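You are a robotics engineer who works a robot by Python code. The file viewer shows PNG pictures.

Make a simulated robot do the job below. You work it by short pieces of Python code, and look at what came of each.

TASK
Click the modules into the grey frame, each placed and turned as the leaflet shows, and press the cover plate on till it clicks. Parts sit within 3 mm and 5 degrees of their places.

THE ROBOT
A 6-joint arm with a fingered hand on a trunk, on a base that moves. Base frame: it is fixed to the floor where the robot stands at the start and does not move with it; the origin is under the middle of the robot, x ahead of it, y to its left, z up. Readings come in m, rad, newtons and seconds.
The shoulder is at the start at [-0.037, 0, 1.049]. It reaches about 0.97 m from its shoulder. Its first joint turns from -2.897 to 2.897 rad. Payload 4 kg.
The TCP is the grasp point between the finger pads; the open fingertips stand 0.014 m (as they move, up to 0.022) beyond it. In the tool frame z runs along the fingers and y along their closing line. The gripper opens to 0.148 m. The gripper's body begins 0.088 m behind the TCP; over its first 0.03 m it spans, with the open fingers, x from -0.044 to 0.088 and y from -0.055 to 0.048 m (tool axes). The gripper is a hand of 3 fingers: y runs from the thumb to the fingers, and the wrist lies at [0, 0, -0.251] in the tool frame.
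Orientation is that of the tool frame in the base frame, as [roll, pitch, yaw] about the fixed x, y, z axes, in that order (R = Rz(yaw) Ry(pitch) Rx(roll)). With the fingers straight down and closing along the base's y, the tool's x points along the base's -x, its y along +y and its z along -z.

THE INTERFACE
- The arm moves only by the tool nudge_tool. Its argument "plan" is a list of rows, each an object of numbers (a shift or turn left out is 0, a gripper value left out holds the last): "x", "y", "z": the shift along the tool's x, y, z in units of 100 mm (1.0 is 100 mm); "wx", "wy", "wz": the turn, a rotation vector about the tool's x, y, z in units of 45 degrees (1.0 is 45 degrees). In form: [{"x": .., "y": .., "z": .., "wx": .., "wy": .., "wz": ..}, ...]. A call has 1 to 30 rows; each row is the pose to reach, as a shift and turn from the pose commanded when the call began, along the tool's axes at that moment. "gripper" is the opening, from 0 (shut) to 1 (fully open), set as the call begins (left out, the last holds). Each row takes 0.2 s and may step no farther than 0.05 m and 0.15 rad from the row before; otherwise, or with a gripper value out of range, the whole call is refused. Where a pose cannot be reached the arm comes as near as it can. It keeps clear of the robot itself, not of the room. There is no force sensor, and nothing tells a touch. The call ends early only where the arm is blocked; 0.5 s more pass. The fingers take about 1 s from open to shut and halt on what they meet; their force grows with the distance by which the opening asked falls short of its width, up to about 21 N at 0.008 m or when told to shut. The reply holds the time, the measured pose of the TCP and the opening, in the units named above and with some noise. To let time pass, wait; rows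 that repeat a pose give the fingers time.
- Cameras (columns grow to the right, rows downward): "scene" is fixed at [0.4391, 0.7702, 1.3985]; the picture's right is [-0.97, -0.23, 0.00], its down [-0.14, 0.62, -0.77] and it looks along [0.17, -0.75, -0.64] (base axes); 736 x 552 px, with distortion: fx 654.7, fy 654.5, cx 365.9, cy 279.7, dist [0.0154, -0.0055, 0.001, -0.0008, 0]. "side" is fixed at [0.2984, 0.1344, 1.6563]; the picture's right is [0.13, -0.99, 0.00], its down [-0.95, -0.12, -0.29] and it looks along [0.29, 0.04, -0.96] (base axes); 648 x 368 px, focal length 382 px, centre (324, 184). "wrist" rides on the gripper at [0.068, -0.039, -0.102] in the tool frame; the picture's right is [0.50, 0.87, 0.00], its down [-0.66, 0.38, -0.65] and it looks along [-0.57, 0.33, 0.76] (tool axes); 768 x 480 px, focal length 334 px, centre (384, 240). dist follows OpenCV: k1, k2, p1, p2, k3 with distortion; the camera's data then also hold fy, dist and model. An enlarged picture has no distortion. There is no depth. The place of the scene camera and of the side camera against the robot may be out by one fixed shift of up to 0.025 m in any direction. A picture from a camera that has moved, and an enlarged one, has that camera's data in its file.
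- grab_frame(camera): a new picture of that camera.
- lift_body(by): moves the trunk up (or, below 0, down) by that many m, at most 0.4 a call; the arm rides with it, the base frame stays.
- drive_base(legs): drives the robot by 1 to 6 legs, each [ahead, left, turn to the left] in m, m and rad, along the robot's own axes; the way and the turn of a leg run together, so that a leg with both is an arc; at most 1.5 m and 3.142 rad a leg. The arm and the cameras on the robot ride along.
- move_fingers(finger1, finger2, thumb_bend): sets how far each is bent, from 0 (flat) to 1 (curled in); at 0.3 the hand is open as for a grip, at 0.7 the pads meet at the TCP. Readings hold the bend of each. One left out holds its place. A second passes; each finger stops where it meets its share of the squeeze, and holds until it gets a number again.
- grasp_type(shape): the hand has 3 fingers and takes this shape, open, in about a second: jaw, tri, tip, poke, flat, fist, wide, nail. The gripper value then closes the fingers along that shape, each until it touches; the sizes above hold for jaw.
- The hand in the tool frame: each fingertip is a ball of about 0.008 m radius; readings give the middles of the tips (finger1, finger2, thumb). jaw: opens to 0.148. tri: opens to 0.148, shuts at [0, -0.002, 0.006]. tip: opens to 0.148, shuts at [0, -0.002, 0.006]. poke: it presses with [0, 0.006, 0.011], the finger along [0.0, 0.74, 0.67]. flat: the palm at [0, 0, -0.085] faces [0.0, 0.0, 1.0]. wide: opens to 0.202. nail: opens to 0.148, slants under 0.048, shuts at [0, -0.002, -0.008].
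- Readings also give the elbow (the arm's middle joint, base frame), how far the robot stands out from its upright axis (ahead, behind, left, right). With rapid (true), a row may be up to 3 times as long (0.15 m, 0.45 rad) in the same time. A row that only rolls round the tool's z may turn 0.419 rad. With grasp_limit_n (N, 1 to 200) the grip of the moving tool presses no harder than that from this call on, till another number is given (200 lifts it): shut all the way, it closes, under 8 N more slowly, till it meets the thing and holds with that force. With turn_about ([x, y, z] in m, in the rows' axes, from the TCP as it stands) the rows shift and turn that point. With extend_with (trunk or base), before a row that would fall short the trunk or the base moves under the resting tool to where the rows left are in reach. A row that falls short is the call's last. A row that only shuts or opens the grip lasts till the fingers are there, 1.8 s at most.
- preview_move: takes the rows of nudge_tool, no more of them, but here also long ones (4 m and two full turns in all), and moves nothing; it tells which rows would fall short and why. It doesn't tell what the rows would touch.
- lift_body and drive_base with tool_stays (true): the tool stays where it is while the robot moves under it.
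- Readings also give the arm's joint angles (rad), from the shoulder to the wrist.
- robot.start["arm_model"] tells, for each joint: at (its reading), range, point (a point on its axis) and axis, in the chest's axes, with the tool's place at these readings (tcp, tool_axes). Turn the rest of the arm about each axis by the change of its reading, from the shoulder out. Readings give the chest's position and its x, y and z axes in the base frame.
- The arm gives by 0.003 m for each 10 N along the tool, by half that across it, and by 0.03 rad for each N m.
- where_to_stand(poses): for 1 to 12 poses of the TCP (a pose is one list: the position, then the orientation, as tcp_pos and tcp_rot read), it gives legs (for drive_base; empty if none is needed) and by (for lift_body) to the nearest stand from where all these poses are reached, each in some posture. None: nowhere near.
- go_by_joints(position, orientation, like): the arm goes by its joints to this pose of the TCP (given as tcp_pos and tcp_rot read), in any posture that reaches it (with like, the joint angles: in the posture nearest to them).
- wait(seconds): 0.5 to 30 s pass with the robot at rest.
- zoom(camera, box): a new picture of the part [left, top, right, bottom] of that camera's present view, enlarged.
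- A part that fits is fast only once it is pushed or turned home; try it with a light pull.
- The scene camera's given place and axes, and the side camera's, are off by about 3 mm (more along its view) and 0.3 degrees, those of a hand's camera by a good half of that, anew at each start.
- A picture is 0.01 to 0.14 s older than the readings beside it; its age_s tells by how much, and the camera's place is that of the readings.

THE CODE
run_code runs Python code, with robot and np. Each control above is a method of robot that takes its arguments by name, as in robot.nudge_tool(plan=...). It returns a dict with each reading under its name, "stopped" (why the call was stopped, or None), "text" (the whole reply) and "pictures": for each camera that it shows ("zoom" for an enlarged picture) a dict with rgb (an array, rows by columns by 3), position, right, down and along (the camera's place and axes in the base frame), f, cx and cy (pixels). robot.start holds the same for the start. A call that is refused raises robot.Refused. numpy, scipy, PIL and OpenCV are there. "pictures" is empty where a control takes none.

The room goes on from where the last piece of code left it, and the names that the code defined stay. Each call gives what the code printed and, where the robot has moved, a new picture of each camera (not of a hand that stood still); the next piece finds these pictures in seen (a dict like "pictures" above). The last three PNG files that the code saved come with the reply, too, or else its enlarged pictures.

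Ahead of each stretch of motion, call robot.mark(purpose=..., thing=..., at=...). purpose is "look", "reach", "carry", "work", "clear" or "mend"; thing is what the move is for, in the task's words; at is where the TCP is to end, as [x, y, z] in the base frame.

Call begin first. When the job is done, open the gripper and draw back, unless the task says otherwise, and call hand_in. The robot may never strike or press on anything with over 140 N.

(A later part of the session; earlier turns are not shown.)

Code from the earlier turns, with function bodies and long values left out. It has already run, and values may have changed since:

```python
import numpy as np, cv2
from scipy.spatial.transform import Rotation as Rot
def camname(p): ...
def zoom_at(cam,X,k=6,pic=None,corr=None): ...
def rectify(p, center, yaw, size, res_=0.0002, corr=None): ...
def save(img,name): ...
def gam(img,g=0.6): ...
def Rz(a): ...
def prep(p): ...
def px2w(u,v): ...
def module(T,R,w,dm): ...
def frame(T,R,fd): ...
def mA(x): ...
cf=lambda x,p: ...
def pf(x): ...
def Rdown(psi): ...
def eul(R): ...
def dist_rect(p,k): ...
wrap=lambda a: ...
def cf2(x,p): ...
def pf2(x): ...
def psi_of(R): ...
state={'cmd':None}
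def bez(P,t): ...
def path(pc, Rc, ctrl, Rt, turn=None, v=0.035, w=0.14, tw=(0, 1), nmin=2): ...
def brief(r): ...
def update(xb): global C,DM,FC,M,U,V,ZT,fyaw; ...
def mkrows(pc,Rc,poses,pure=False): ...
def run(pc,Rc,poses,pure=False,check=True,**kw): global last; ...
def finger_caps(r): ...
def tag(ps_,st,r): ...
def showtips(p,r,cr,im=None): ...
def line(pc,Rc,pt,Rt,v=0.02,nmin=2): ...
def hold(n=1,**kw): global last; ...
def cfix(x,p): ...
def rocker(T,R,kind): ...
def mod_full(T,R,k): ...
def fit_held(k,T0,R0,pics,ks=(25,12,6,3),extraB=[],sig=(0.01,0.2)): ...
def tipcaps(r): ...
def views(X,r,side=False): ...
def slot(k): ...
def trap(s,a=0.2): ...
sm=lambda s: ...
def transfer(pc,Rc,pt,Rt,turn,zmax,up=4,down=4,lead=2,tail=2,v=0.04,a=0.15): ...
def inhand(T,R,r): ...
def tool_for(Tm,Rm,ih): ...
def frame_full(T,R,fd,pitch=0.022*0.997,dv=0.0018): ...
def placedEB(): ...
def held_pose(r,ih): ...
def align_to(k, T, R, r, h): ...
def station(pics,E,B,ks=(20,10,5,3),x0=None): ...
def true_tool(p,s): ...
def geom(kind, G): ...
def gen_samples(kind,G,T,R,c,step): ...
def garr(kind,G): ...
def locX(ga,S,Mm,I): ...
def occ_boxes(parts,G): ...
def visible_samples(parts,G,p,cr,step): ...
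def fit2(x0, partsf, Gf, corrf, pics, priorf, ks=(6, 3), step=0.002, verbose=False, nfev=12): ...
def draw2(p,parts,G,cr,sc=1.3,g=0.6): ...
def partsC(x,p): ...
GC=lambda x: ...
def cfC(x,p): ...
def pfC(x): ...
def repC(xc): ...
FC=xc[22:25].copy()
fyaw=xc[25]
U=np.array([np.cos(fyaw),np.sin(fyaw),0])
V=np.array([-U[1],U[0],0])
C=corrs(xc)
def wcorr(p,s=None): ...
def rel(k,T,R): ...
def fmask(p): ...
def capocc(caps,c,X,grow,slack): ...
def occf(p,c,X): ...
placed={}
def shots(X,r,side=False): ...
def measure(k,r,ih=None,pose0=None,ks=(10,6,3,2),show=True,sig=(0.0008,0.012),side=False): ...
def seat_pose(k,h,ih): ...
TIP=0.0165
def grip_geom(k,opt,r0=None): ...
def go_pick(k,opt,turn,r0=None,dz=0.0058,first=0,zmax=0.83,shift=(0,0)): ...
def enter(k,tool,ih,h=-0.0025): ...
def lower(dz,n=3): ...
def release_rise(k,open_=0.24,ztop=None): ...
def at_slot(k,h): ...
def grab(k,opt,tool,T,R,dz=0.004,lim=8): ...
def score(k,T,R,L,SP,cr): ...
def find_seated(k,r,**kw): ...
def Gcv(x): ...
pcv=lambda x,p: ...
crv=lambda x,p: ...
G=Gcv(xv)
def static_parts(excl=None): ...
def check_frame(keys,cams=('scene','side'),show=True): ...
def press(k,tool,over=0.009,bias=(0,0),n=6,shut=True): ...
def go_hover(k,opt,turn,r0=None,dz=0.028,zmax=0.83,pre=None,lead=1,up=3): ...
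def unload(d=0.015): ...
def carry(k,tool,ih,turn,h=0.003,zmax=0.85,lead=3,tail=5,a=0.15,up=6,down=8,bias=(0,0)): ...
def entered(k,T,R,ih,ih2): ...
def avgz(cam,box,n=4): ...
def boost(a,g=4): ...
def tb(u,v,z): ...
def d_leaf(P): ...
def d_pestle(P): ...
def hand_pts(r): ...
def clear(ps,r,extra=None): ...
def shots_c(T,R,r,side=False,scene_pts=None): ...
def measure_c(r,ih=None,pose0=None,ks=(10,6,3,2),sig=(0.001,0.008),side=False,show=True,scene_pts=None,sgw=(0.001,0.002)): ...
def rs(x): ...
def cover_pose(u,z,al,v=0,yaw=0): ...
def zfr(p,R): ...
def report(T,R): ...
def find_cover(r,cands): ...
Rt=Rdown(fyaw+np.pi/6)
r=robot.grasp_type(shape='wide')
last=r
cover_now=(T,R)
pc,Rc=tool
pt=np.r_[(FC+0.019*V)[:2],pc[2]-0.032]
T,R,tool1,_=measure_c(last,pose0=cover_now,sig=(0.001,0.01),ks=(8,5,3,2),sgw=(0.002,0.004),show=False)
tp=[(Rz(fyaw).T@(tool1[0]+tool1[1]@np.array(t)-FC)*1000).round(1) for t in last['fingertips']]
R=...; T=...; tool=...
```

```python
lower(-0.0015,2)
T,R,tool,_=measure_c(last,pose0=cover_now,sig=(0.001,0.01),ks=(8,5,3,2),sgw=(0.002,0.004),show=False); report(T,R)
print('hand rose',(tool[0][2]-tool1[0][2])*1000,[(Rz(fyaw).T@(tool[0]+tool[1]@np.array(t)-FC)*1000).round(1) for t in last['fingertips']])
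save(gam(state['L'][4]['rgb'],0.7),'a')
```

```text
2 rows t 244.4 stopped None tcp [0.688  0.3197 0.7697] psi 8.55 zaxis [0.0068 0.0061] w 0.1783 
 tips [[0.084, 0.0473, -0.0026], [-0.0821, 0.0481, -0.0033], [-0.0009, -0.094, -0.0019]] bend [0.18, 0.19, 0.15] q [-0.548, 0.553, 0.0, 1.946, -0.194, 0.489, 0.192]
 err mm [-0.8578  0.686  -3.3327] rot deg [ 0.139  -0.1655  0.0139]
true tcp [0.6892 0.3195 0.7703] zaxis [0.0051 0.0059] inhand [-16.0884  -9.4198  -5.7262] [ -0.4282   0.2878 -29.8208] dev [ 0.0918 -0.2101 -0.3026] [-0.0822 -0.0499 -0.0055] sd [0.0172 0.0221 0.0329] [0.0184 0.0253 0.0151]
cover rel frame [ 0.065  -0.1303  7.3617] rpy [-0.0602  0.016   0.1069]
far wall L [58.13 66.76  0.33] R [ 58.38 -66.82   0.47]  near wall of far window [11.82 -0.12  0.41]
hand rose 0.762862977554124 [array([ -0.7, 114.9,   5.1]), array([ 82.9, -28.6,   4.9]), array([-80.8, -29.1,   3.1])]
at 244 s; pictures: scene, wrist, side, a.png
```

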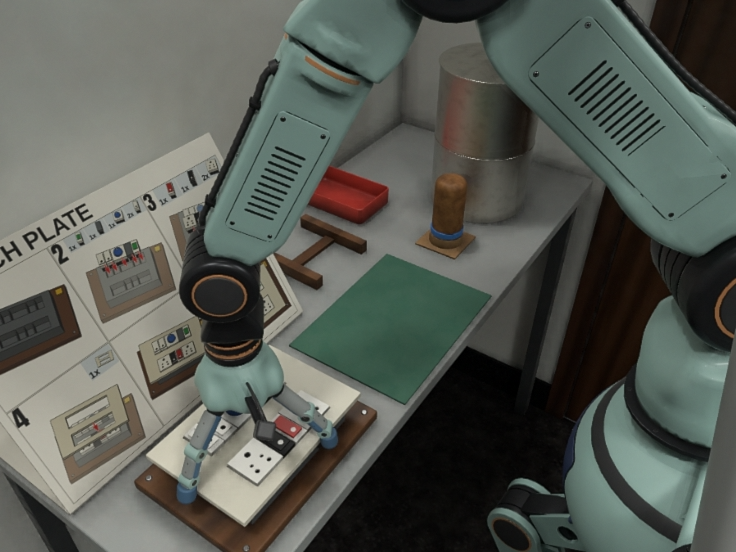

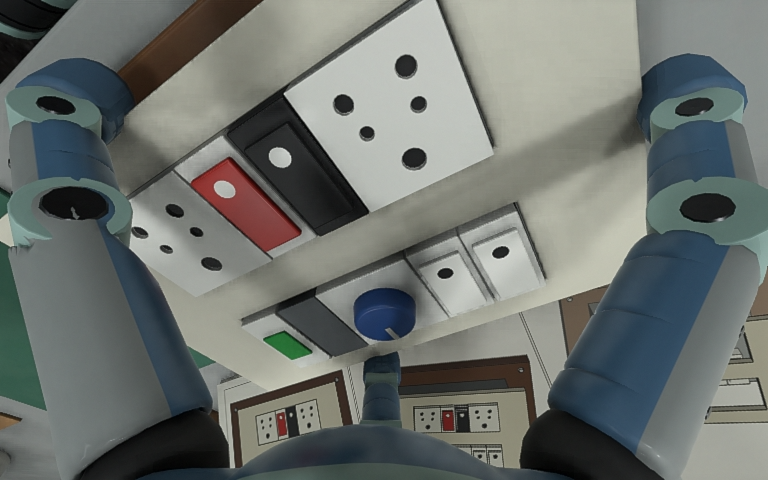

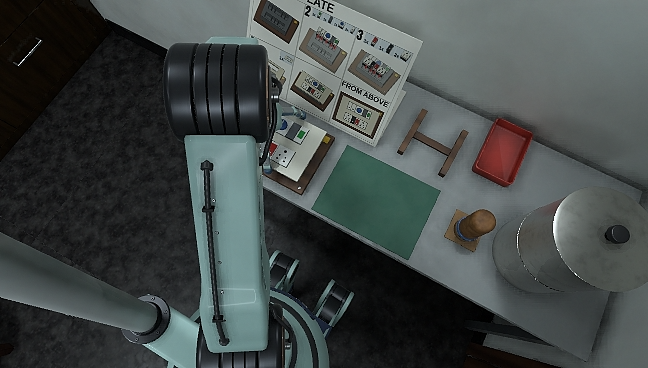

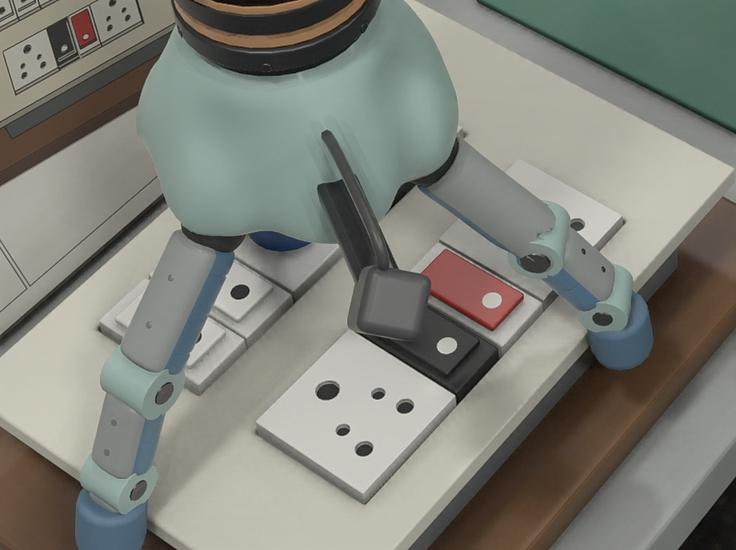

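```python
pc,Rc=state['cmd']; pt=tb(0.46,0.30,0.93)
robot.mark(purpose='clear',thing='cover plate',at=[float(v) for v in pt])
ps=[(pc-[0,0,0.0015],Rc),(pc,Rc)]+path(pc,Rc,[pc+[0,0,0.09],pc+[0,0,0.15]-0.04*U,pt],Rc,v=0.04)
print(len(ps),clear(ps,0.11)[:,:2].min(0))
run(pc,Rc,ps,gripper=1.0,grasp_limit_n=200)
keys=list(placed.keys())
L=[zoom_at('scene',FC+[0,0,0.008],2.8)]+[zoom_at('scene',FC+a_*U+b_*V+[0,0,0.008],6) for a_ in (-0.04,0.04) for b_ in (-0.06,0.06)]+[zoom_at('side',FC,4),zoom_at('side',FC+0.035*U,6),zoom_at('side',FC-0.035*U,6)]
for p in L: p['caps']=tipcaps(last)
SP=static_parts('cover')
pf_=lambda x,p:SP+[('cover',FC+[0,0,0.0074]+Rz(fyaw)@x[:3],Rz(fyaw)@Rot.from_rotvec(x[3:6]).as_matrix())]
cr=lambda x,p: C[camname(p)]+np.r_[x[6:9] if camname(p)=='scene' else x[9:12],0,0,0]
sg=np.r_[[0.001]*3,[0.01]*3,[0.0002]*6]
x,sd=fit2(np.zeros(12),pf_,lambda x:G,cr,L,lambda x:x/sg,ks=(6,4,2),step=0.002)
print('cover offset mm',x[:3]*1000+[0,0,7.4],'deg',np.degrees(x[3:6]))
save(gam(L[0]['rgb'],0.7),'a'); save(draw2(L[0],pf_(x,None),G,cr(x,L[0])),'b')
save(gam(rectify(L[5],FC+[0,0,0.01],fyaw,(0.27,0.2),0.00035),0.7),'c')
```

```text
16 [ 26. 208.]
16 rows t 248.1 stopped None tcp [0.537  0.1143 0.9297] psi 8.61 zaxis [ 0.001  -0.0029] w 0.2016 
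 tips [[0.0957, 0.0557, -0.0117], [-0.0941, 0.0544, -0.0105], [0.0001, -0.1088, -0.0122]] bend [0.05, 0.06, 0.0] q [0.0, -0.07, 0.0, 2.316, -0.003, 0.712, -0.518]
 err mm [-0.644  2.32  -0.3  ] rot deg [-0.3739  0.1628  0.072 ]
cover offset mm [0.0149 0.0433 7.5958] deg [-0.0522  0.0356  0.1111]
at 248 s; pictures: scene, wrist, side, a.png, b.png, c.png
```

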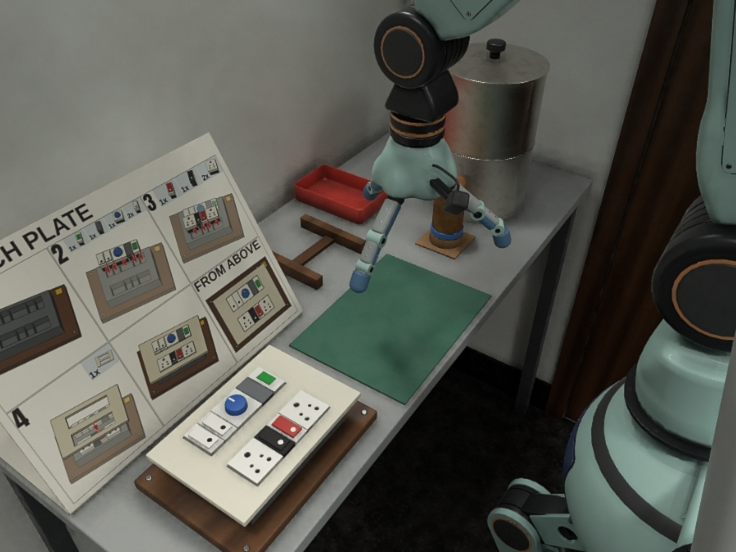

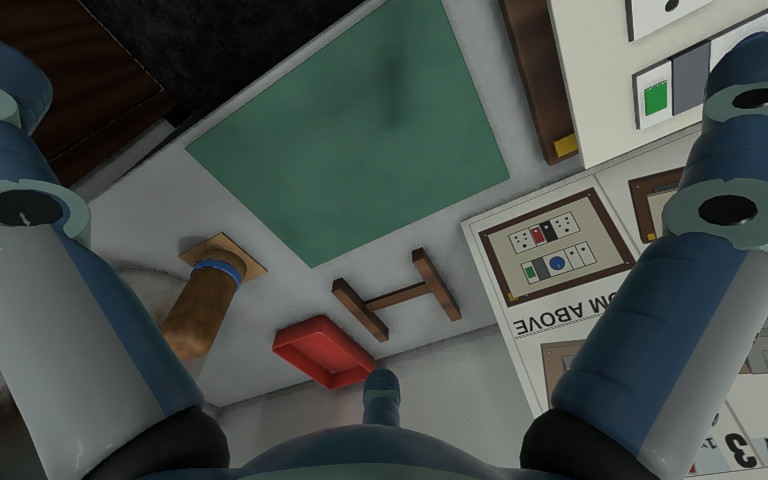

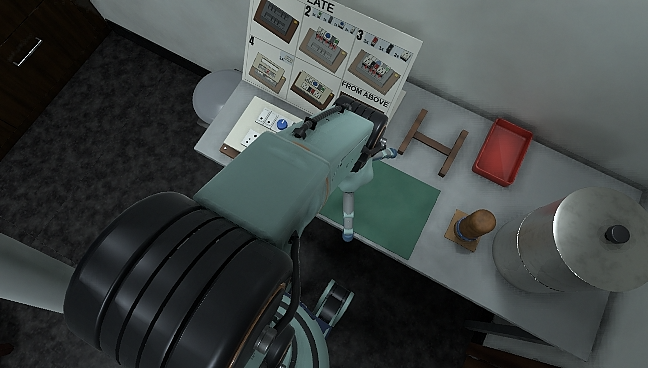

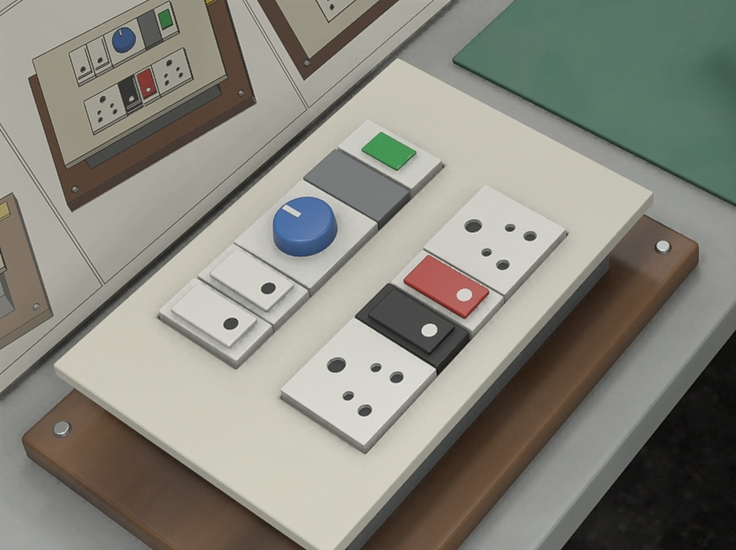

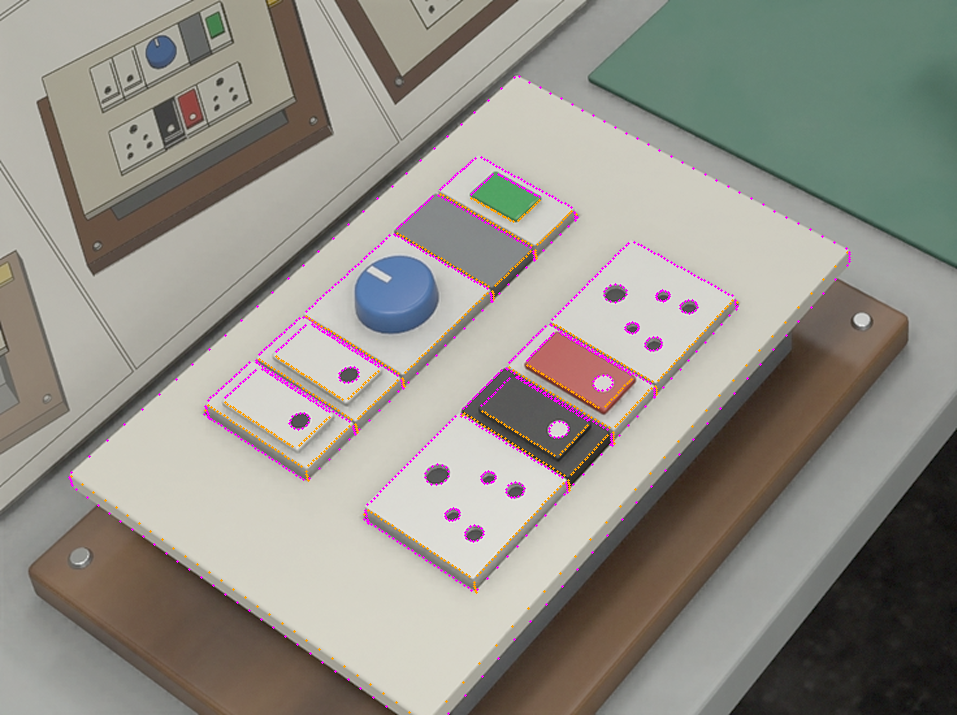

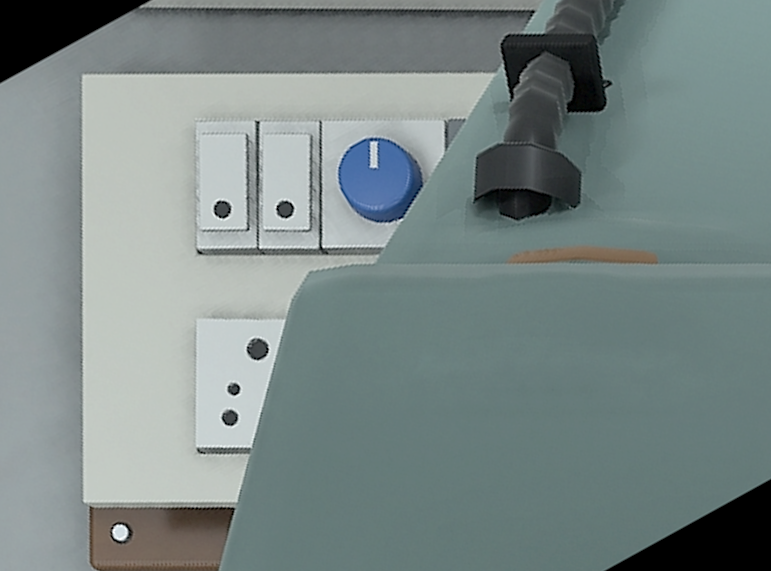

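```python
a0=robot.start['pictures']['scene']['rgb']; a1=robot.grab_frame(camera='scene')['pictures']['scene']['rgb']
g0=cv2.cvtColor(a0,cv2.COLOR_RGB2GRAY); g1=cv2.cvtColor(a1,cv2.COLOR_RGB2GRAY)
save(np.concatenate([a0,np.stack([g0,g1,g1],2)],1),'a')
```

```text
at 248 s; pictures: a.png
```

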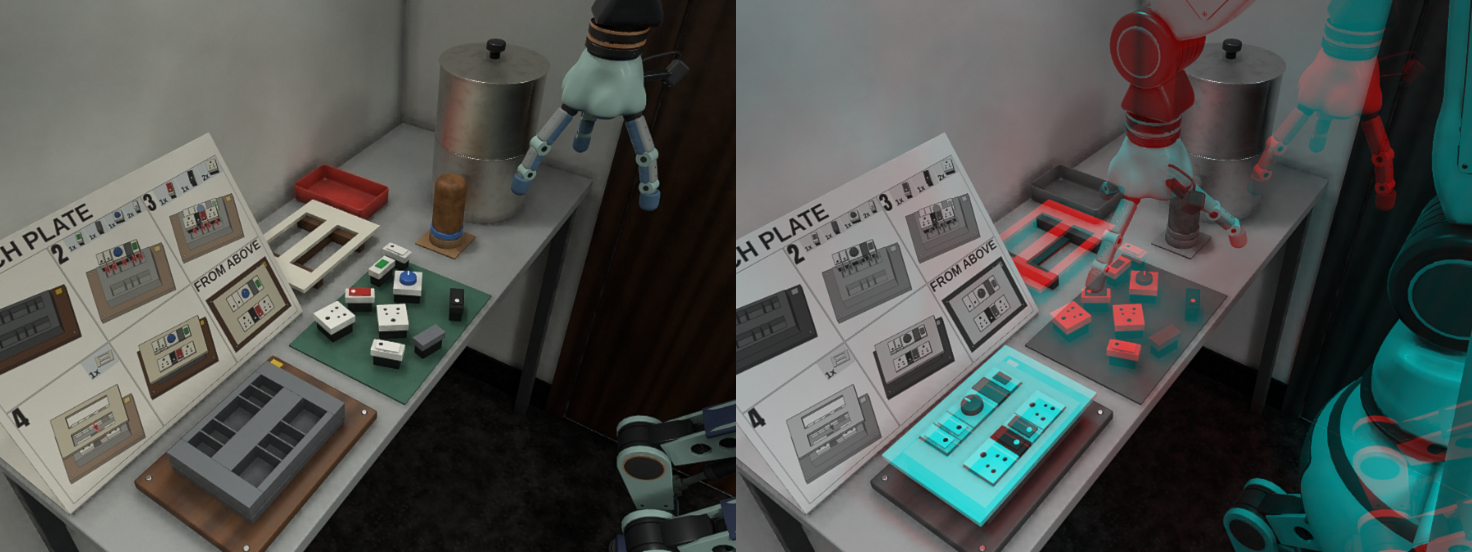

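Request:
hand_in()

```text
Handed in.
```

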